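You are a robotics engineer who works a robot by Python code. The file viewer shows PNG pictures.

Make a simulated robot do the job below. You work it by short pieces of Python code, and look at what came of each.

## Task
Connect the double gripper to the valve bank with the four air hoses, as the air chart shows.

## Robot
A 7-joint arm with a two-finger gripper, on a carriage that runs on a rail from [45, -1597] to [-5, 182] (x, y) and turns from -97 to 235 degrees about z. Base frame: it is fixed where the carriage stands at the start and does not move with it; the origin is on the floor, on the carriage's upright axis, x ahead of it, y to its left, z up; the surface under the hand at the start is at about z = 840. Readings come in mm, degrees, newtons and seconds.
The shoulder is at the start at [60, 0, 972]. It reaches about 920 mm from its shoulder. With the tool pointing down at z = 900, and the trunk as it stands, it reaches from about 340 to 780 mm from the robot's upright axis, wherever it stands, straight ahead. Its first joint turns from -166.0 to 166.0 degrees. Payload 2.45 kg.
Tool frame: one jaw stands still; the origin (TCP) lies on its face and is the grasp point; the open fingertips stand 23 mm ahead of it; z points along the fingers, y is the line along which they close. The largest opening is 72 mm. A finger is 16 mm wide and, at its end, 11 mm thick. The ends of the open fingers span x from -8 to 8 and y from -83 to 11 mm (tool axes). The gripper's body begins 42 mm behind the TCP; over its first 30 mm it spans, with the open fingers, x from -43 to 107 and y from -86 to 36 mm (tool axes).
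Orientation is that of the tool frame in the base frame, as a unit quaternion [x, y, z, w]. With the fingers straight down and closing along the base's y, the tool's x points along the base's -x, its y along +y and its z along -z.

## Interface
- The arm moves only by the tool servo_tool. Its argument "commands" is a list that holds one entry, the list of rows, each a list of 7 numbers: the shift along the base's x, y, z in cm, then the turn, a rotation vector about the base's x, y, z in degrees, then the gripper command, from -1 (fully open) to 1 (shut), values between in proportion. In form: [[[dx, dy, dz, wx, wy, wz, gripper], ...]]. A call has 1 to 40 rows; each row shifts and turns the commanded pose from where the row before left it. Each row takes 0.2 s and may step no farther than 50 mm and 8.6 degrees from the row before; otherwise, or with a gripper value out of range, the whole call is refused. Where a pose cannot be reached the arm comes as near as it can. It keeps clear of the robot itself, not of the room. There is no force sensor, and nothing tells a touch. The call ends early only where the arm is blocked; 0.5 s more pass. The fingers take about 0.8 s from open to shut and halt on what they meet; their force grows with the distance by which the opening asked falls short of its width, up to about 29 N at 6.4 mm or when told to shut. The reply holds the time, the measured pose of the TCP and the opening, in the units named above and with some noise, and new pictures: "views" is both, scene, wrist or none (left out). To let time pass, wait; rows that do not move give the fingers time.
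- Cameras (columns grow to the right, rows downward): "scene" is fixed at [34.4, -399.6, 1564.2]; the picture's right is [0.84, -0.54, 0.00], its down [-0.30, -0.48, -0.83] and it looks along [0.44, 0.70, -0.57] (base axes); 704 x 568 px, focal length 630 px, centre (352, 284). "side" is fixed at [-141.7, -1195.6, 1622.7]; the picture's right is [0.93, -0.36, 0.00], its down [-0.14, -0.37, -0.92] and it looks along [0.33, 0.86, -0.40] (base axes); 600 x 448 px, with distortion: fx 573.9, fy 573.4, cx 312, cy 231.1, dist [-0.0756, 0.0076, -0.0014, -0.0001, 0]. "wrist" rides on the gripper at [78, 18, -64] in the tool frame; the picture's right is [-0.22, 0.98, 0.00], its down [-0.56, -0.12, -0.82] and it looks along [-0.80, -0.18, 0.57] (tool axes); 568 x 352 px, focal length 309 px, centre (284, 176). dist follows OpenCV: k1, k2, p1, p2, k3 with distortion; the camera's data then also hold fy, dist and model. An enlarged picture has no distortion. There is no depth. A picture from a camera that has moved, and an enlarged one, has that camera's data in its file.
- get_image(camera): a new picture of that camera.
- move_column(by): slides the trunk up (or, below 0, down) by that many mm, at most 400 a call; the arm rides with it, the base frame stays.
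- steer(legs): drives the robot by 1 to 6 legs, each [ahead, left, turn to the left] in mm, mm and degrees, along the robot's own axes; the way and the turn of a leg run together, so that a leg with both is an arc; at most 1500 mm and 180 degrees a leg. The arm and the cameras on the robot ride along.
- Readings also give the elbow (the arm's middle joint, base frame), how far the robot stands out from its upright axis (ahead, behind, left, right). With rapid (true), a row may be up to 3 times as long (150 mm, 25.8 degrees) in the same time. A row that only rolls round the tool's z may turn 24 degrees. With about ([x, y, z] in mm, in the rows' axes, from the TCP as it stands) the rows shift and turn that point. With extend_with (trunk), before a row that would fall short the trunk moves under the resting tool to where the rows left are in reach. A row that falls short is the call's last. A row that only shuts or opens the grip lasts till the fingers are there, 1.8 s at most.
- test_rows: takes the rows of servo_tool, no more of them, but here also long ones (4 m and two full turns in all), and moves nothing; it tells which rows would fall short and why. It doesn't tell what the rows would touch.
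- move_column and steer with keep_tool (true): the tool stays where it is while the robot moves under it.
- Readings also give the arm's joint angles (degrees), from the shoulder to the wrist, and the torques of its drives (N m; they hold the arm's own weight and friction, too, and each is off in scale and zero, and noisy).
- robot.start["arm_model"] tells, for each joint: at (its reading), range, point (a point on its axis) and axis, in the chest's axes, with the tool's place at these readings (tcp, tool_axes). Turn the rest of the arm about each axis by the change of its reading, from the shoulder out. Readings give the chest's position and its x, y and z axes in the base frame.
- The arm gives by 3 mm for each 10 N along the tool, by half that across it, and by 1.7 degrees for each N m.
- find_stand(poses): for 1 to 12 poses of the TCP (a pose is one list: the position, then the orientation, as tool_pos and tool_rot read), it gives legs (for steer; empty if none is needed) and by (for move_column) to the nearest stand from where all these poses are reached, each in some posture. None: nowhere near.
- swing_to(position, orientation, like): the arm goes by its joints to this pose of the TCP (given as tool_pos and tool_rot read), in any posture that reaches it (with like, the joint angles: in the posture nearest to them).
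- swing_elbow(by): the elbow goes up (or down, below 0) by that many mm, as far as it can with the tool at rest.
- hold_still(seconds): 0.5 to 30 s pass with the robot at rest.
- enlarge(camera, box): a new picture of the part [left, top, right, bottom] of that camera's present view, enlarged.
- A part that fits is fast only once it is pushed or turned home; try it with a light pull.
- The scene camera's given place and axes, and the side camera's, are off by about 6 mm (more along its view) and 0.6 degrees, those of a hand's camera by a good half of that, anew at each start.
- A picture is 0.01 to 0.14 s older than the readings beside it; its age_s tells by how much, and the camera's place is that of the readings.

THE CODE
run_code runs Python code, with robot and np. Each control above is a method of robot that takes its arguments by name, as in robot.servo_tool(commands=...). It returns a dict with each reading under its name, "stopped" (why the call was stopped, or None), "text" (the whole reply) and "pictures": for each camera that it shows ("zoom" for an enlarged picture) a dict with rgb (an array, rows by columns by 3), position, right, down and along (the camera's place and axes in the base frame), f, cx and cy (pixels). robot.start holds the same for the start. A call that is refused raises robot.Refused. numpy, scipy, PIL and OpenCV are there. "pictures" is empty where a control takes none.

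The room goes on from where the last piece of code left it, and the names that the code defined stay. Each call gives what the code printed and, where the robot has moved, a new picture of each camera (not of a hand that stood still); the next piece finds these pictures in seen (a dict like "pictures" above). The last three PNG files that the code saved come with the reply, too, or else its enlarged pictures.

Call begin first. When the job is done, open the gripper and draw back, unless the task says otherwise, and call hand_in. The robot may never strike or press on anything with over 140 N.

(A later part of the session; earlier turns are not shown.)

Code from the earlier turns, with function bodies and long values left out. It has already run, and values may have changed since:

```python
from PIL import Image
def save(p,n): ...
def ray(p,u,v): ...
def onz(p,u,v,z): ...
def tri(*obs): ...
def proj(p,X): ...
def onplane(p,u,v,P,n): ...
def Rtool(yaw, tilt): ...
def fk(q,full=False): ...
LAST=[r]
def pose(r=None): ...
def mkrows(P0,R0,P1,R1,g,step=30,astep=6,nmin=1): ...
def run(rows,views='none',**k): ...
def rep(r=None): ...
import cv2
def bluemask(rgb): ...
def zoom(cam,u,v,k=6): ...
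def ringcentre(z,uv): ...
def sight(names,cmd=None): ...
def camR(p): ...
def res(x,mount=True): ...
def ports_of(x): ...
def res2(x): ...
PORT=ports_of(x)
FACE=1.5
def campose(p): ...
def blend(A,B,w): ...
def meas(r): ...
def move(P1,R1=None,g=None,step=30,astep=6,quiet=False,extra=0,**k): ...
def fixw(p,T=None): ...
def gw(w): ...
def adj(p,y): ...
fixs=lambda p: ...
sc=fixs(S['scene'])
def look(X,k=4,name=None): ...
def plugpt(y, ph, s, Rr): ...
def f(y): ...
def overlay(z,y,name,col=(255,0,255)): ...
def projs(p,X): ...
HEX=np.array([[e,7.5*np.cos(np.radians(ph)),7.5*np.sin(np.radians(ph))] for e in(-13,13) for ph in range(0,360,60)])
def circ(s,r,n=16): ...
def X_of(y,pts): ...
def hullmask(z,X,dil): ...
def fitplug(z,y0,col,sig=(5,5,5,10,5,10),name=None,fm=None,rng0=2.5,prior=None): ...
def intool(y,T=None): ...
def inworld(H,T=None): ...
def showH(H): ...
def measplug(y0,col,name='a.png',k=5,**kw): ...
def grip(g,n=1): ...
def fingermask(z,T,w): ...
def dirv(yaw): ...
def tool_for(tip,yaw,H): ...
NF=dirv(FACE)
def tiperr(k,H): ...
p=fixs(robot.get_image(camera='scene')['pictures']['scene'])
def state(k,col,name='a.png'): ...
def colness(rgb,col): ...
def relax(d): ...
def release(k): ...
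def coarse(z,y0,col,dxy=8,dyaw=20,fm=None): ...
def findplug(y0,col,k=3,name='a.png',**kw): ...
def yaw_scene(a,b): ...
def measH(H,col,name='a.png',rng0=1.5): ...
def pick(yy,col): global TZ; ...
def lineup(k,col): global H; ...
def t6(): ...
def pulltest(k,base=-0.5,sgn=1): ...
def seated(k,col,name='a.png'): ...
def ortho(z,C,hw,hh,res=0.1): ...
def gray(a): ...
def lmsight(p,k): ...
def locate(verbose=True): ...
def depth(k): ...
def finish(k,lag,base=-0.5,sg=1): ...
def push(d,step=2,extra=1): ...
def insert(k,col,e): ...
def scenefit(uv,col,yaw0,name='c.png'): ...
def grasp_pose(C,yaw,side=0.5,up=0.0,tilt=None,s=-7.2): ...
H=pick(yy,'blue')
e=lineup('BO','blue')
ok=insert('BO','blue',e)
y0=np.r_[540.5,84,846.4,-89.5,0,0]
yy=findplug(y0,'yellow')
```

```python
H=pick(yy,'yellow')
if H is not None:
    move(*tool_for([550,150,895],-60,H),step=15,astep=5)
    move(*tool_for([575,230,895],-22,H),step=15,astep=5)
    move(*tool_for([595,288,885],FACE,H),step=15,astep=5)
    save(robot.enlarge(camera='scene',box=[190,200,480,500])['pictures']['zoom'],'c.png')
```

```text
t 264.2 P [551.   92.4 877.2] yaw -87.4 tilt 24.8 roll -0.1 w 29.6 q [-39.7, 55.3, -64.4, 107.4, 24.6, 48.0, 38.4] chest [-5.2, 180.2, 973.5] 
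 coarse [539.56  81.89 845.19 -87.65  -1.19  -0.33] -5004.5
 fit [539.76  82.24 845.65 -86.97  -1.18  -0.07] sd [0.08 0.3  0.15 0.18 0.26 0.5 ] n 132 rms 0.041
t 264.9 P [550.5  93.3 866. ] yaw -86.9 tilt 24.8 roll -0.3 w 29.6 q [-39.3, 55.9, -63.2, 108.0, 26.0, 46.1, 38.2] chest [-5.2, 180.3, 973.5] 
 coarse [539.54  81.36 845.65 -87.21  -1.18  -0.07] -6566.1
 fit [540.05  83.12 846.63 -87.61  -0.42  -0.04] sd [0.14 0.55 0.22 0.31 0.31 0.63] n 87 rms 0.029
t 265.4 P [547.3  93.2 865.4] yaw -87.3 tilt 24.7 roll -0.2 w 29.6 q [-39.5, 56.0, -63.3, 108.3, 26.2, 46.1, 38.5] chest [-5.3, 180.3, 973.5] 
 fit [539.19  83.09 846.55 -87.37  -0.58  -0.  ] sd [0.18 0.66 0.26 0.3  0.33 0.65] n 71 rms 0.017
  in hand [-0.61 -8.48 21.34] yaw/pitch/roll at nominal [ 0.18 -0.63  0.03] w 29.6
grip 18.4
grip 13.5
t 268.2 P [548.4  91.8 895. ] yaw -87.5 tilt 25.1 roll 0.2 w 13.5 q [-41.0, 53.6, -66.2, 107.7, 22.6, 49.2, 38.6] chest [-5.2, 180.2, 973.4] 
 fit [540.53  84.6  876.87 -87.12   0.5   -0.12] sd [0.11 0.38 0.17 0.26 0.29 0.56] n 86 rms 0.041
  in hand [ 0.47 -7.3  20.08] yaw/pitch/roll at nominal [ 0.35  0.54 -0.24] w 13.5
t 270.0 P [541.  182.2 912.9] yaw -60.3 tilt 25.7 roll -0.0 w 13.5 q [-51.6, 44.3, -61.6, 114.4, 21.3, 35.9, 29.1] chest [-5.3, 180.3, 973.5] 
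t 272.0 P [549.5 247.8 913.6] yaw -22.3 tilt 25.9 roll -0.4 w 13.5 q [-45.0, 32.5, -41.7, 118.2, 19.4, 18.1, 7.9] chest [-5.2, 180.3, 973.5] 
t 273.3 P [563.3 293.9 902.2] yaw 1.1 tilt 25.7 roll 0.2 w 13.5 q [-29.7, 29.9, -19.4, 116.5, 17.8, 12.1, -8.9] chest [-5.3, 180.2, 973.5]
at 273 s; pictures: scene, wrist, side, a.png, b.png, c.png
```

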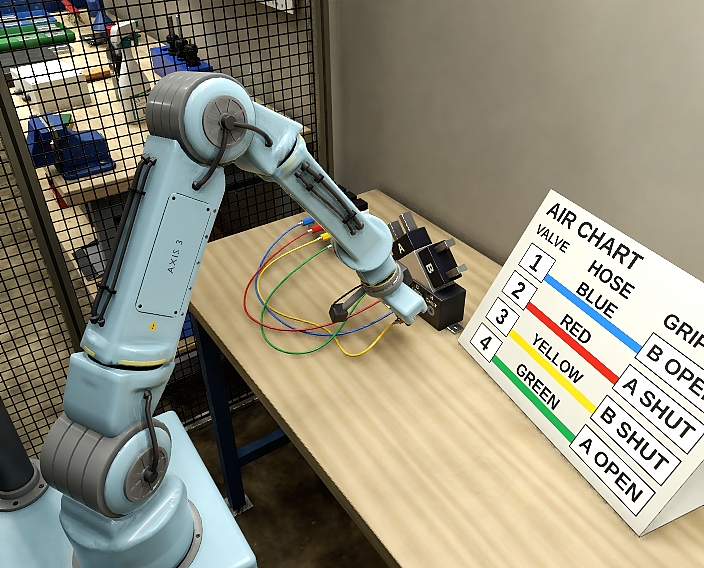

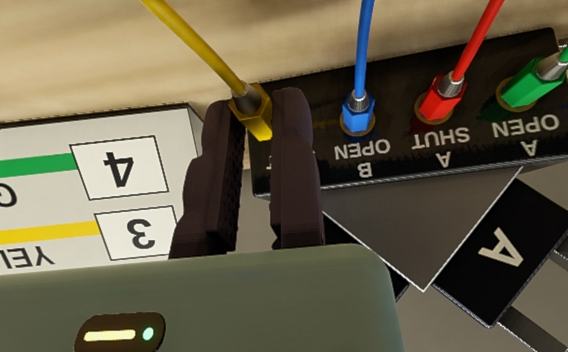

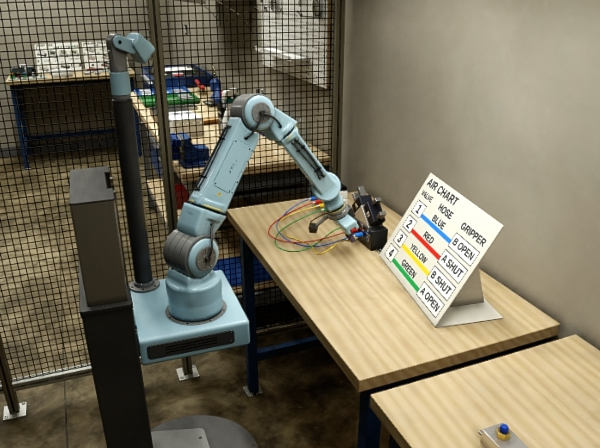

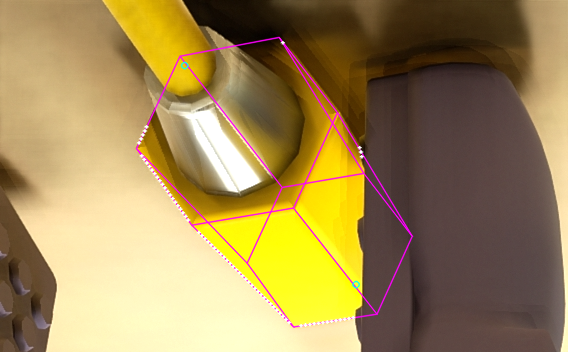

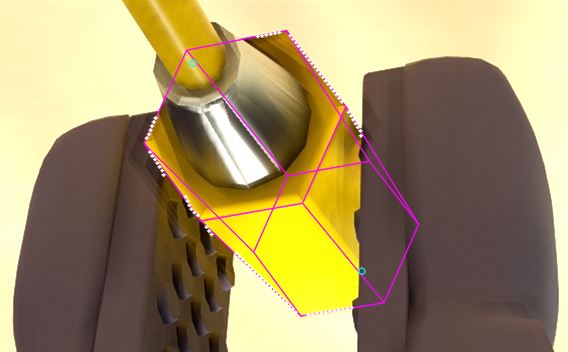

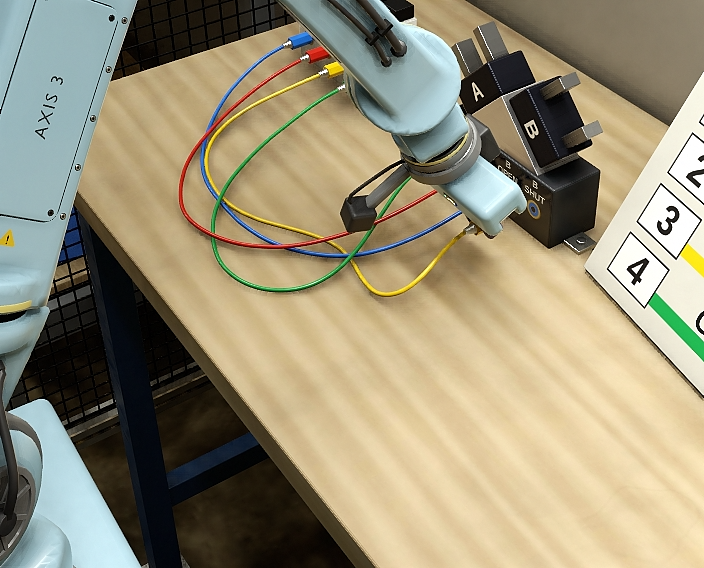

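```python
e=lineup('BS','yellow')
```

```text
t 274.2 P [574.5 295.3 892.7] yaw 1.1 tilt 25.0 roll 0.0 w 13.5 q [-28.6, 32.1, -18.6, 114.3, 17.7, 12.9, -9.3] chest [-5.4, 180.2, 973.5] 
  locate ['LAO', 'LAS', 'LBO'] [ 0.14 -0.    0.08  0.03  0.    0.  ] chi 0.5
 fit [582.47 288.58 874.97   0.3   -0.47  -1.54] sd [0.32 0.11 0.14 0.26 0.27 0.57] n 97 rms 0.047
  in hand [ 0.81 -7.28 19.55] yaw/pitch/roll at nominal [-0.84 -0.07 -1.59] w 13.5
  tip-port (ahead,left,up) [-25.55  -0.52   0.63] yaw -1.20 pitch -0.47
t 275.0 P [590.7 296.1 892.7] yaw 1.9 tilt 25.0 roll 0.1 w 13.5 q [-27.1, 33.5, -17.7, 111.2, 17.0, 14.7, -10.5] chest [-5.3, 180.3, 973.5] 
  locate ['LAS', 'LBO'] [ 0.64 -0.37  0.09  0.02  0.   -0.02] chi 0.9
  tip-port (ahead,left,up) [-9.38 -0.35  0.22] yaw -0.12 pitch -0.02
t 275.7 P [596.7 295.7 891.7] yaw 2.4 tilt 25.0 roll -0.1 w 13.5 q [-26.4, 34.1, -17.2, 109.9, 16.6, 15.4, -11.2] chest [-5.1, 180.3, 973.5] 
  locate ['LAS', 'LBO'] [-0.06  0.05 -0.13 -0.    0.    0.  ] chi 0.0
  tip-port (ahead,left,up) [-2.99  0.21 -0.22] yaw 0.03 pitch -0.01
at 276 s; pictures: scene, wrist, side, a.png, b.png
```

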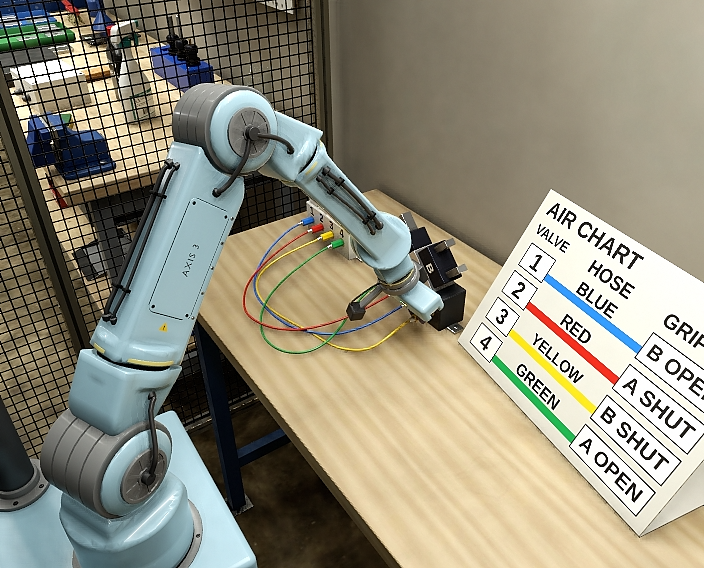

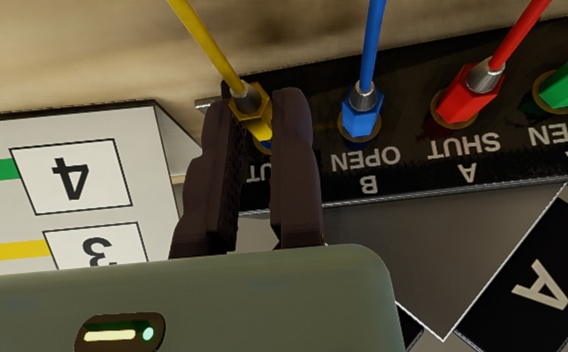

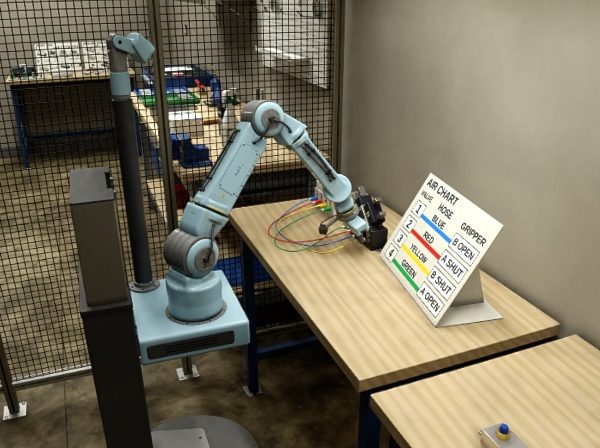

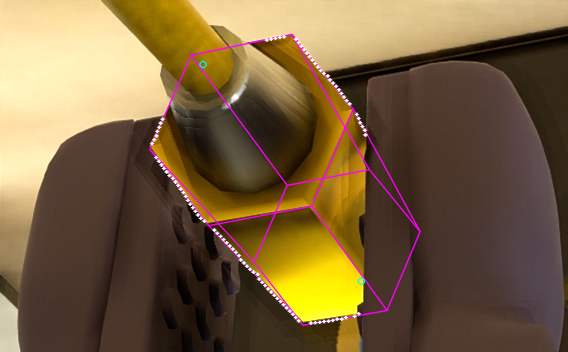

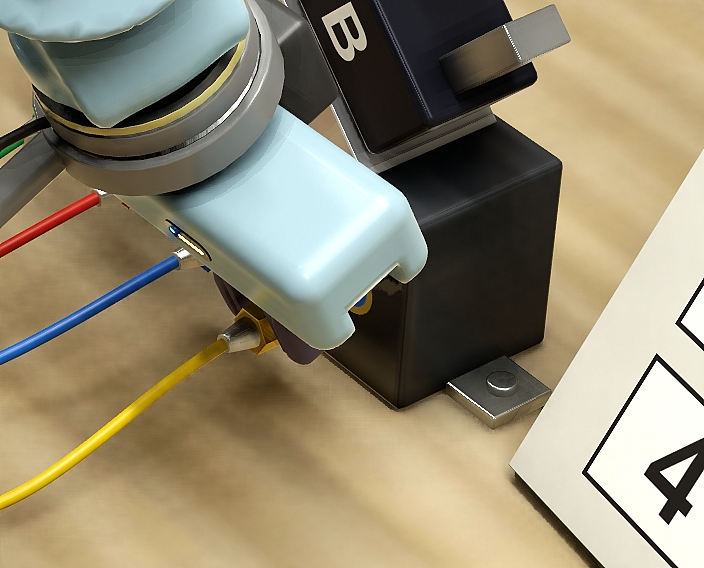

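```python
ok=insert('BS','yellow',e);print(ok)
h=measH(H,'yellow')
```

```text
push [ 5.59 -0.14  0.15] torq [-0.26, -14.61, -1.81, -4.6, -0.02, -0.62, -0.02] w 13.5
    tip [ 1.94 -0.06  0.26]
push [5. 0. 0.] torq [-0.81, -15.84, -2.15, -7.16, 0.02, -1.91, -0.05] w 13.5
    tip [4.96 0.   0.31]
push [4. 0. 0.] torq [0.55, -16.03, -2.02, -8.13, 0.09, -2.4, -0.1] w 13.5
    tip [ 8.06 -0.02  0.31]
push [3. 0. 0.] torq [-0.07, -16.06, -2.75, -8.45, 0.03, -2.58, -0.1] w 13.5
    tip [10.13 -0.02  0.29]
push [1.5 0.  0. ] torq [0.72, -16.66, -3.52, -9.38, -0.03, -3.28, -0.15] w 13.5
    tip [10.27 -0.    0.22]
push [1.5 0.  0. ] torq [0.5, -16.63, -3.48, -10.41, -0.02, -3.95, -0.15] w 13.5
    tip [10.28 -0.02  0.26]
home 10.28 load -3.4 lag 7.3
push [-7.32  0.    0.  ] torq [-0.59, -15.81, -1.2, -5.4, 0.02, -0.93, -0.13] w 13.5
push [-1.3  0.   0. ] torq [-1.05, -15.76, -0.58, -4.28, 0.0, -0.23, -0.07] w 13.5
push [-1.3  0.   0. ] torq [-0.98, -15.19, -0.58, -2.8, 0.02, 0.45, -0.02] w 13.5
    tip [10.06 -0.02  0.39]
push [8.1 0.  0. ] torq [0.15, -16.45, -3.31, -9.29, -0.01, -3.28, -0.05] w 13.5
    tip [10.21 -0.06  0.34]
push [-4.5  0.   0. ] torq [-0.74, -16.22, -1.6, -5.52, 0.1, -1.2, -0.07] w 13.5
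push [-1.  0.  0.] torq [0.13, -16.01, -2.11, -5.06, -0.02, -1.1, -0.13] w 13.5
push [-1.  0.  0.] torq [-0.26, -15.52, -2.23, -4.97, -0.02, -0.71, -0.05] w 13.5
    tip [10.12 -0.04  0.34]
under pull 10.06 (1.0 Nm), again 10.21, at rest 10.12
True
 fit [617.02 289.84 875.27   1.46   0.84   0.28] sd [0.34 0.1  0.15 0.27 0.31 0.59] n 85 rms 0.043
  in hand [ 1.62 -6.87 18.7 ] yaw/pitch/roll at nominal [-0.96  0.83  0.27] w 13.5
at 285 s; pictures: scene, wrist, side, b.png, a.png
```

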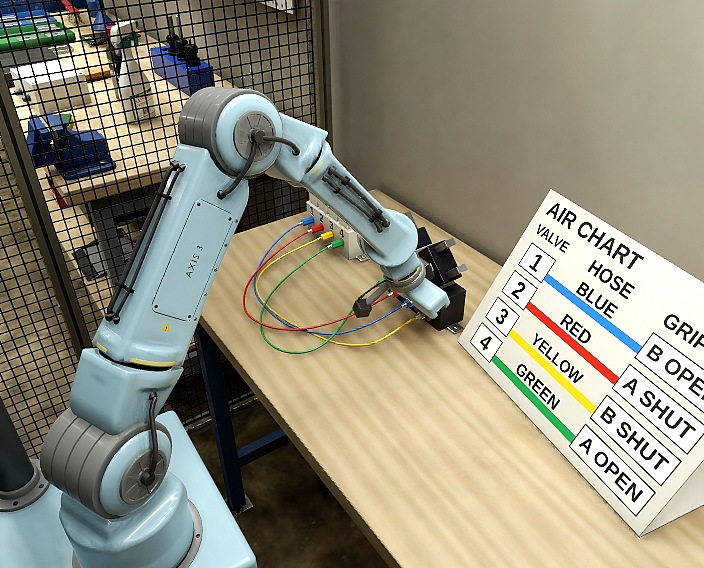

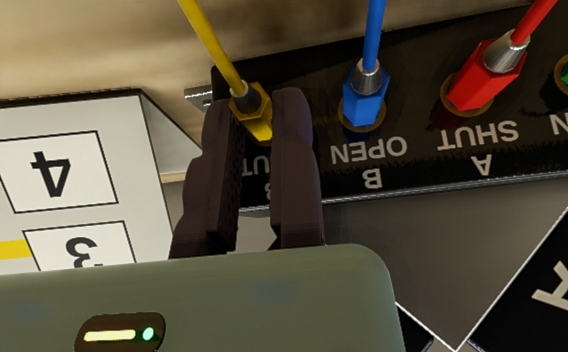

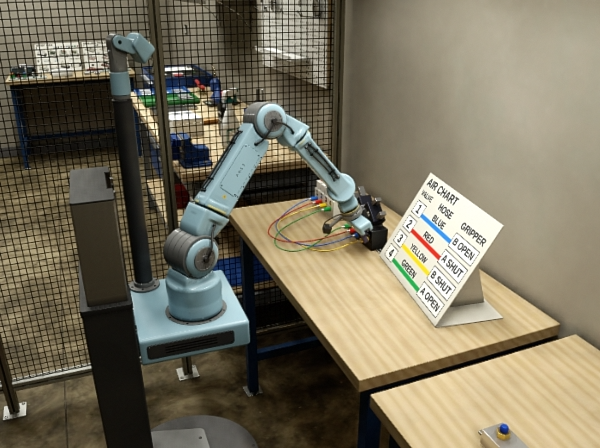

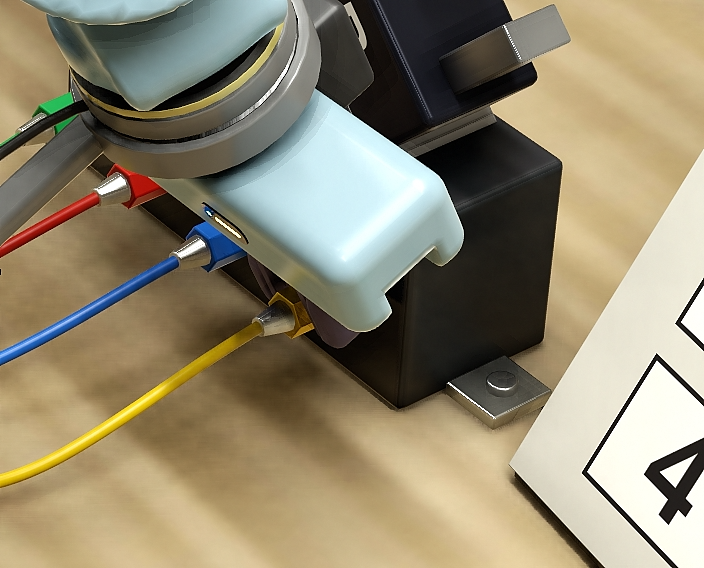

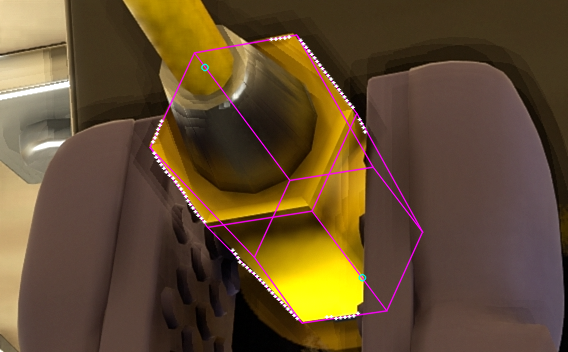

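```python
release('BS')
move([490,250,1020],Rtool(0,15),step=20);move([450,60,1150],Rtool(0,0),g=-1,step=30)
r=robot.hold_still(seconds=5);LAST[0]=r
MAP=dict(V1='blue',V2='red',V3='yellow',V4='green',AO='green',AS='red',BO='blue',BS='yellow')
tiles=[]
for k,col in MAP.items():
    z=fixs(zoom('scene',*proj(p,PORT[k]-15*NF)))
    y=np.r_[PORT[k]-13*NF,FACE,0,0];im=z['rgb'].copy();c=proj(z,PORT[k]-15*NF).astype(int)
    t=cv2.resize(im[c[1]-45:c[1]+45,c[0]-70:c[0]+70],None,fx=3,fy=3,interpolation=cv2.INTER_CUBIC)
    uv=(projs(z,X_of(y,HEX))-(c-[70,45]))*3
    for i in (0,1,2,3,4,5): cv2.circle(t,tuple(np.round(uv[i]).astype(int).tolist()),3,(255,0,255),-1)
    for i in (7,8,9,10): cv2.circle(t,tuple(np.round(uv[i]).astype(int).tolist()),3,(255,255,255),-1)
    cv2.putText(t,k,(5,25),0,0.9,(255,0,255),2);tiles.append(t)
Image.fromarray(np.vstack([np.hstack([tiles[i],tiles[i+4]]) for i in range(4)])).save('a.png')
save(robot.enlarge(camera='scene',box=[230,175,480,375])['pictures']['zoom'],'b.png')
```

```text
grip 20.4
push [0.  2.8 0. ] torq [-0.39, -15.65, -2.21, -4.76, 0.0, -0.48, 0.0] w 20.4
t 288.0 P [595.9 298.5 916.1] yaw 2.3 tilt 24.8 roll -0.4 w 20.4 q [-29.0, 32.1, -20.1, 108.9, 14.0, 19.5, -10.2] chest [-4.6, 178.5, 972.7] 
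t 289.0 P [571.3 298.1 938.7] yaw 2.3 tilt 24.8 roll -0.3 w 20.4 q [-32.6, 27.4, -23.1, 112.5, 11.8, 21.0, -8.7] chest [-4.7, 178.6, 972.6] 
t 290.8 P [ 489.8  249.5 1020.3] yaw -0.0 tilt 14.8 roll -0.2 w 20.4 q [-39.9, 13.0, -34.4, 116.8, -2.6, 44.0, -10.5] chest [-4.6, 178.5, 972.6] 
t 292.8 P [ 451.6   60.6 1149.5] yaw 0.0 tilt 0.2 roll 0.5 w 71.4 q [-18.6, 9.3, -41.3, 96.3, -20.5, 91.6, -51.0] chest [-4.7, 178.6, 972.7]
at 298 s; pictures: scene, wrist, side, a.png, b.png
```

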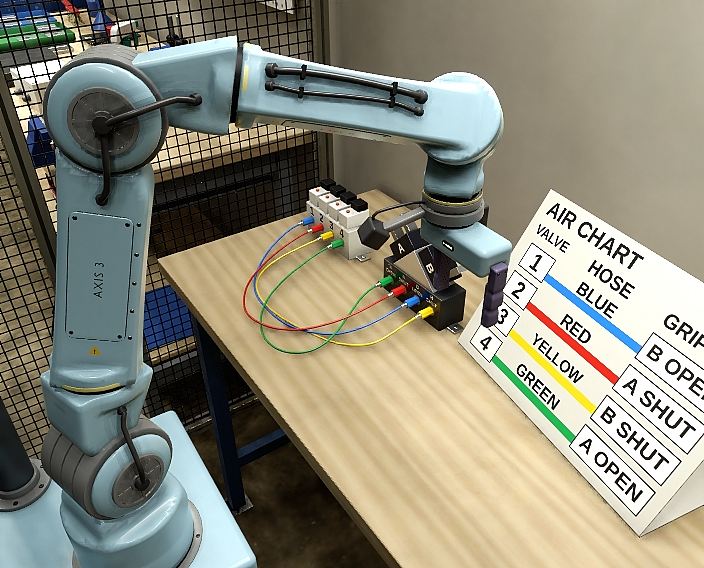

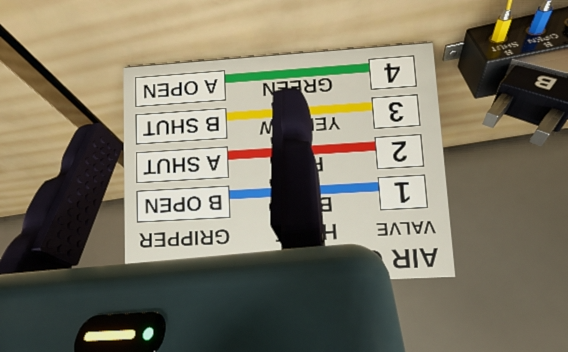

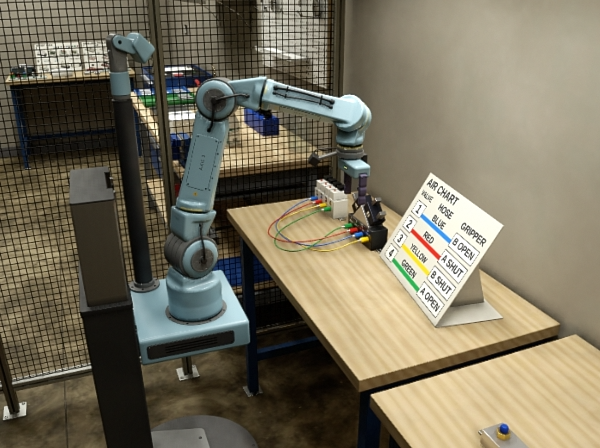

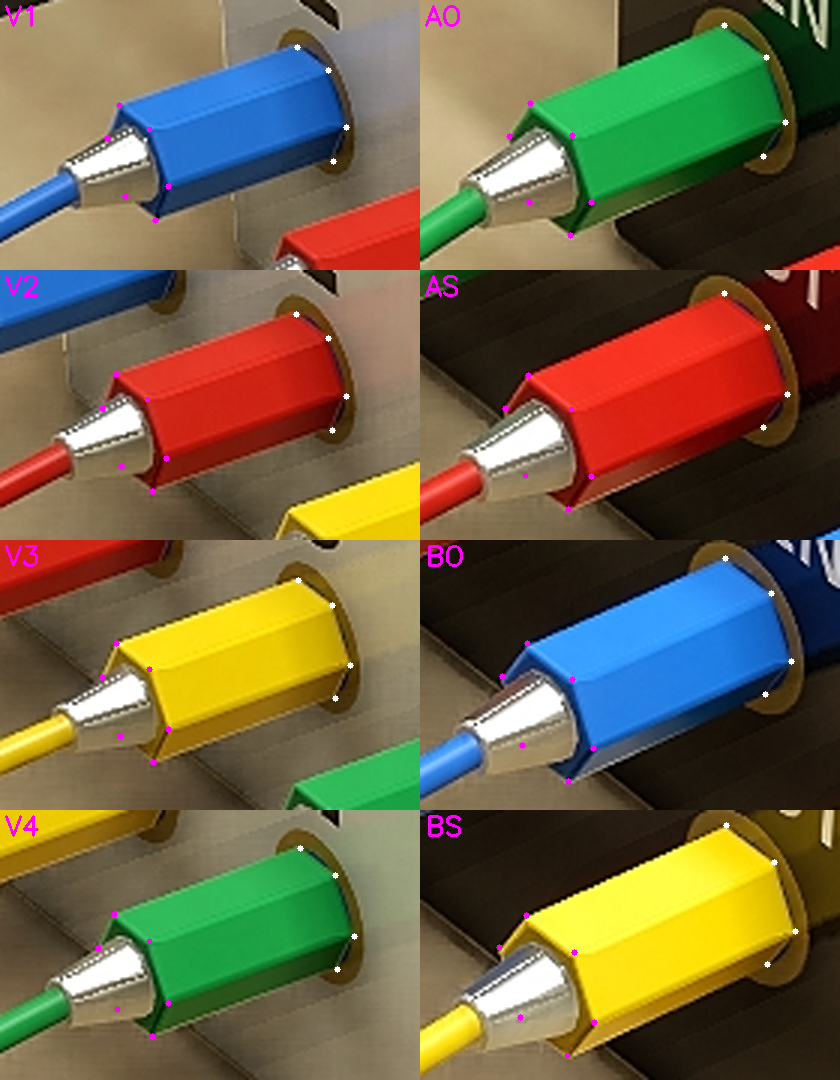

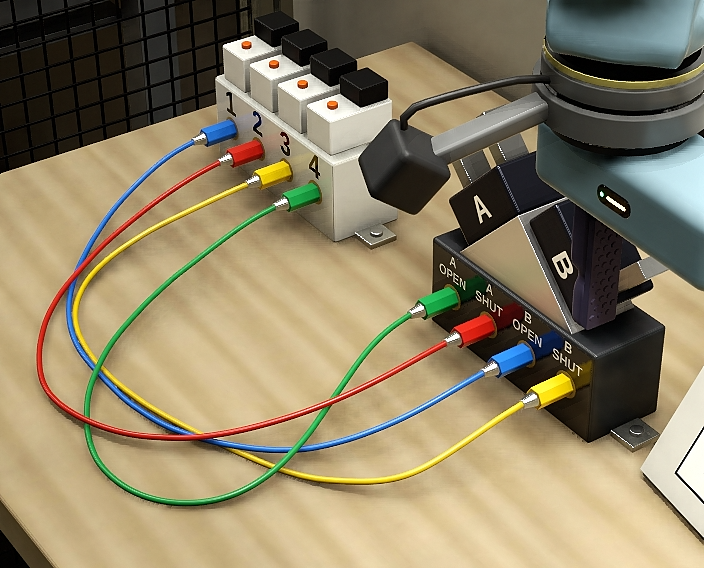

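Request:
hand_in()

```text
Handed in.
```

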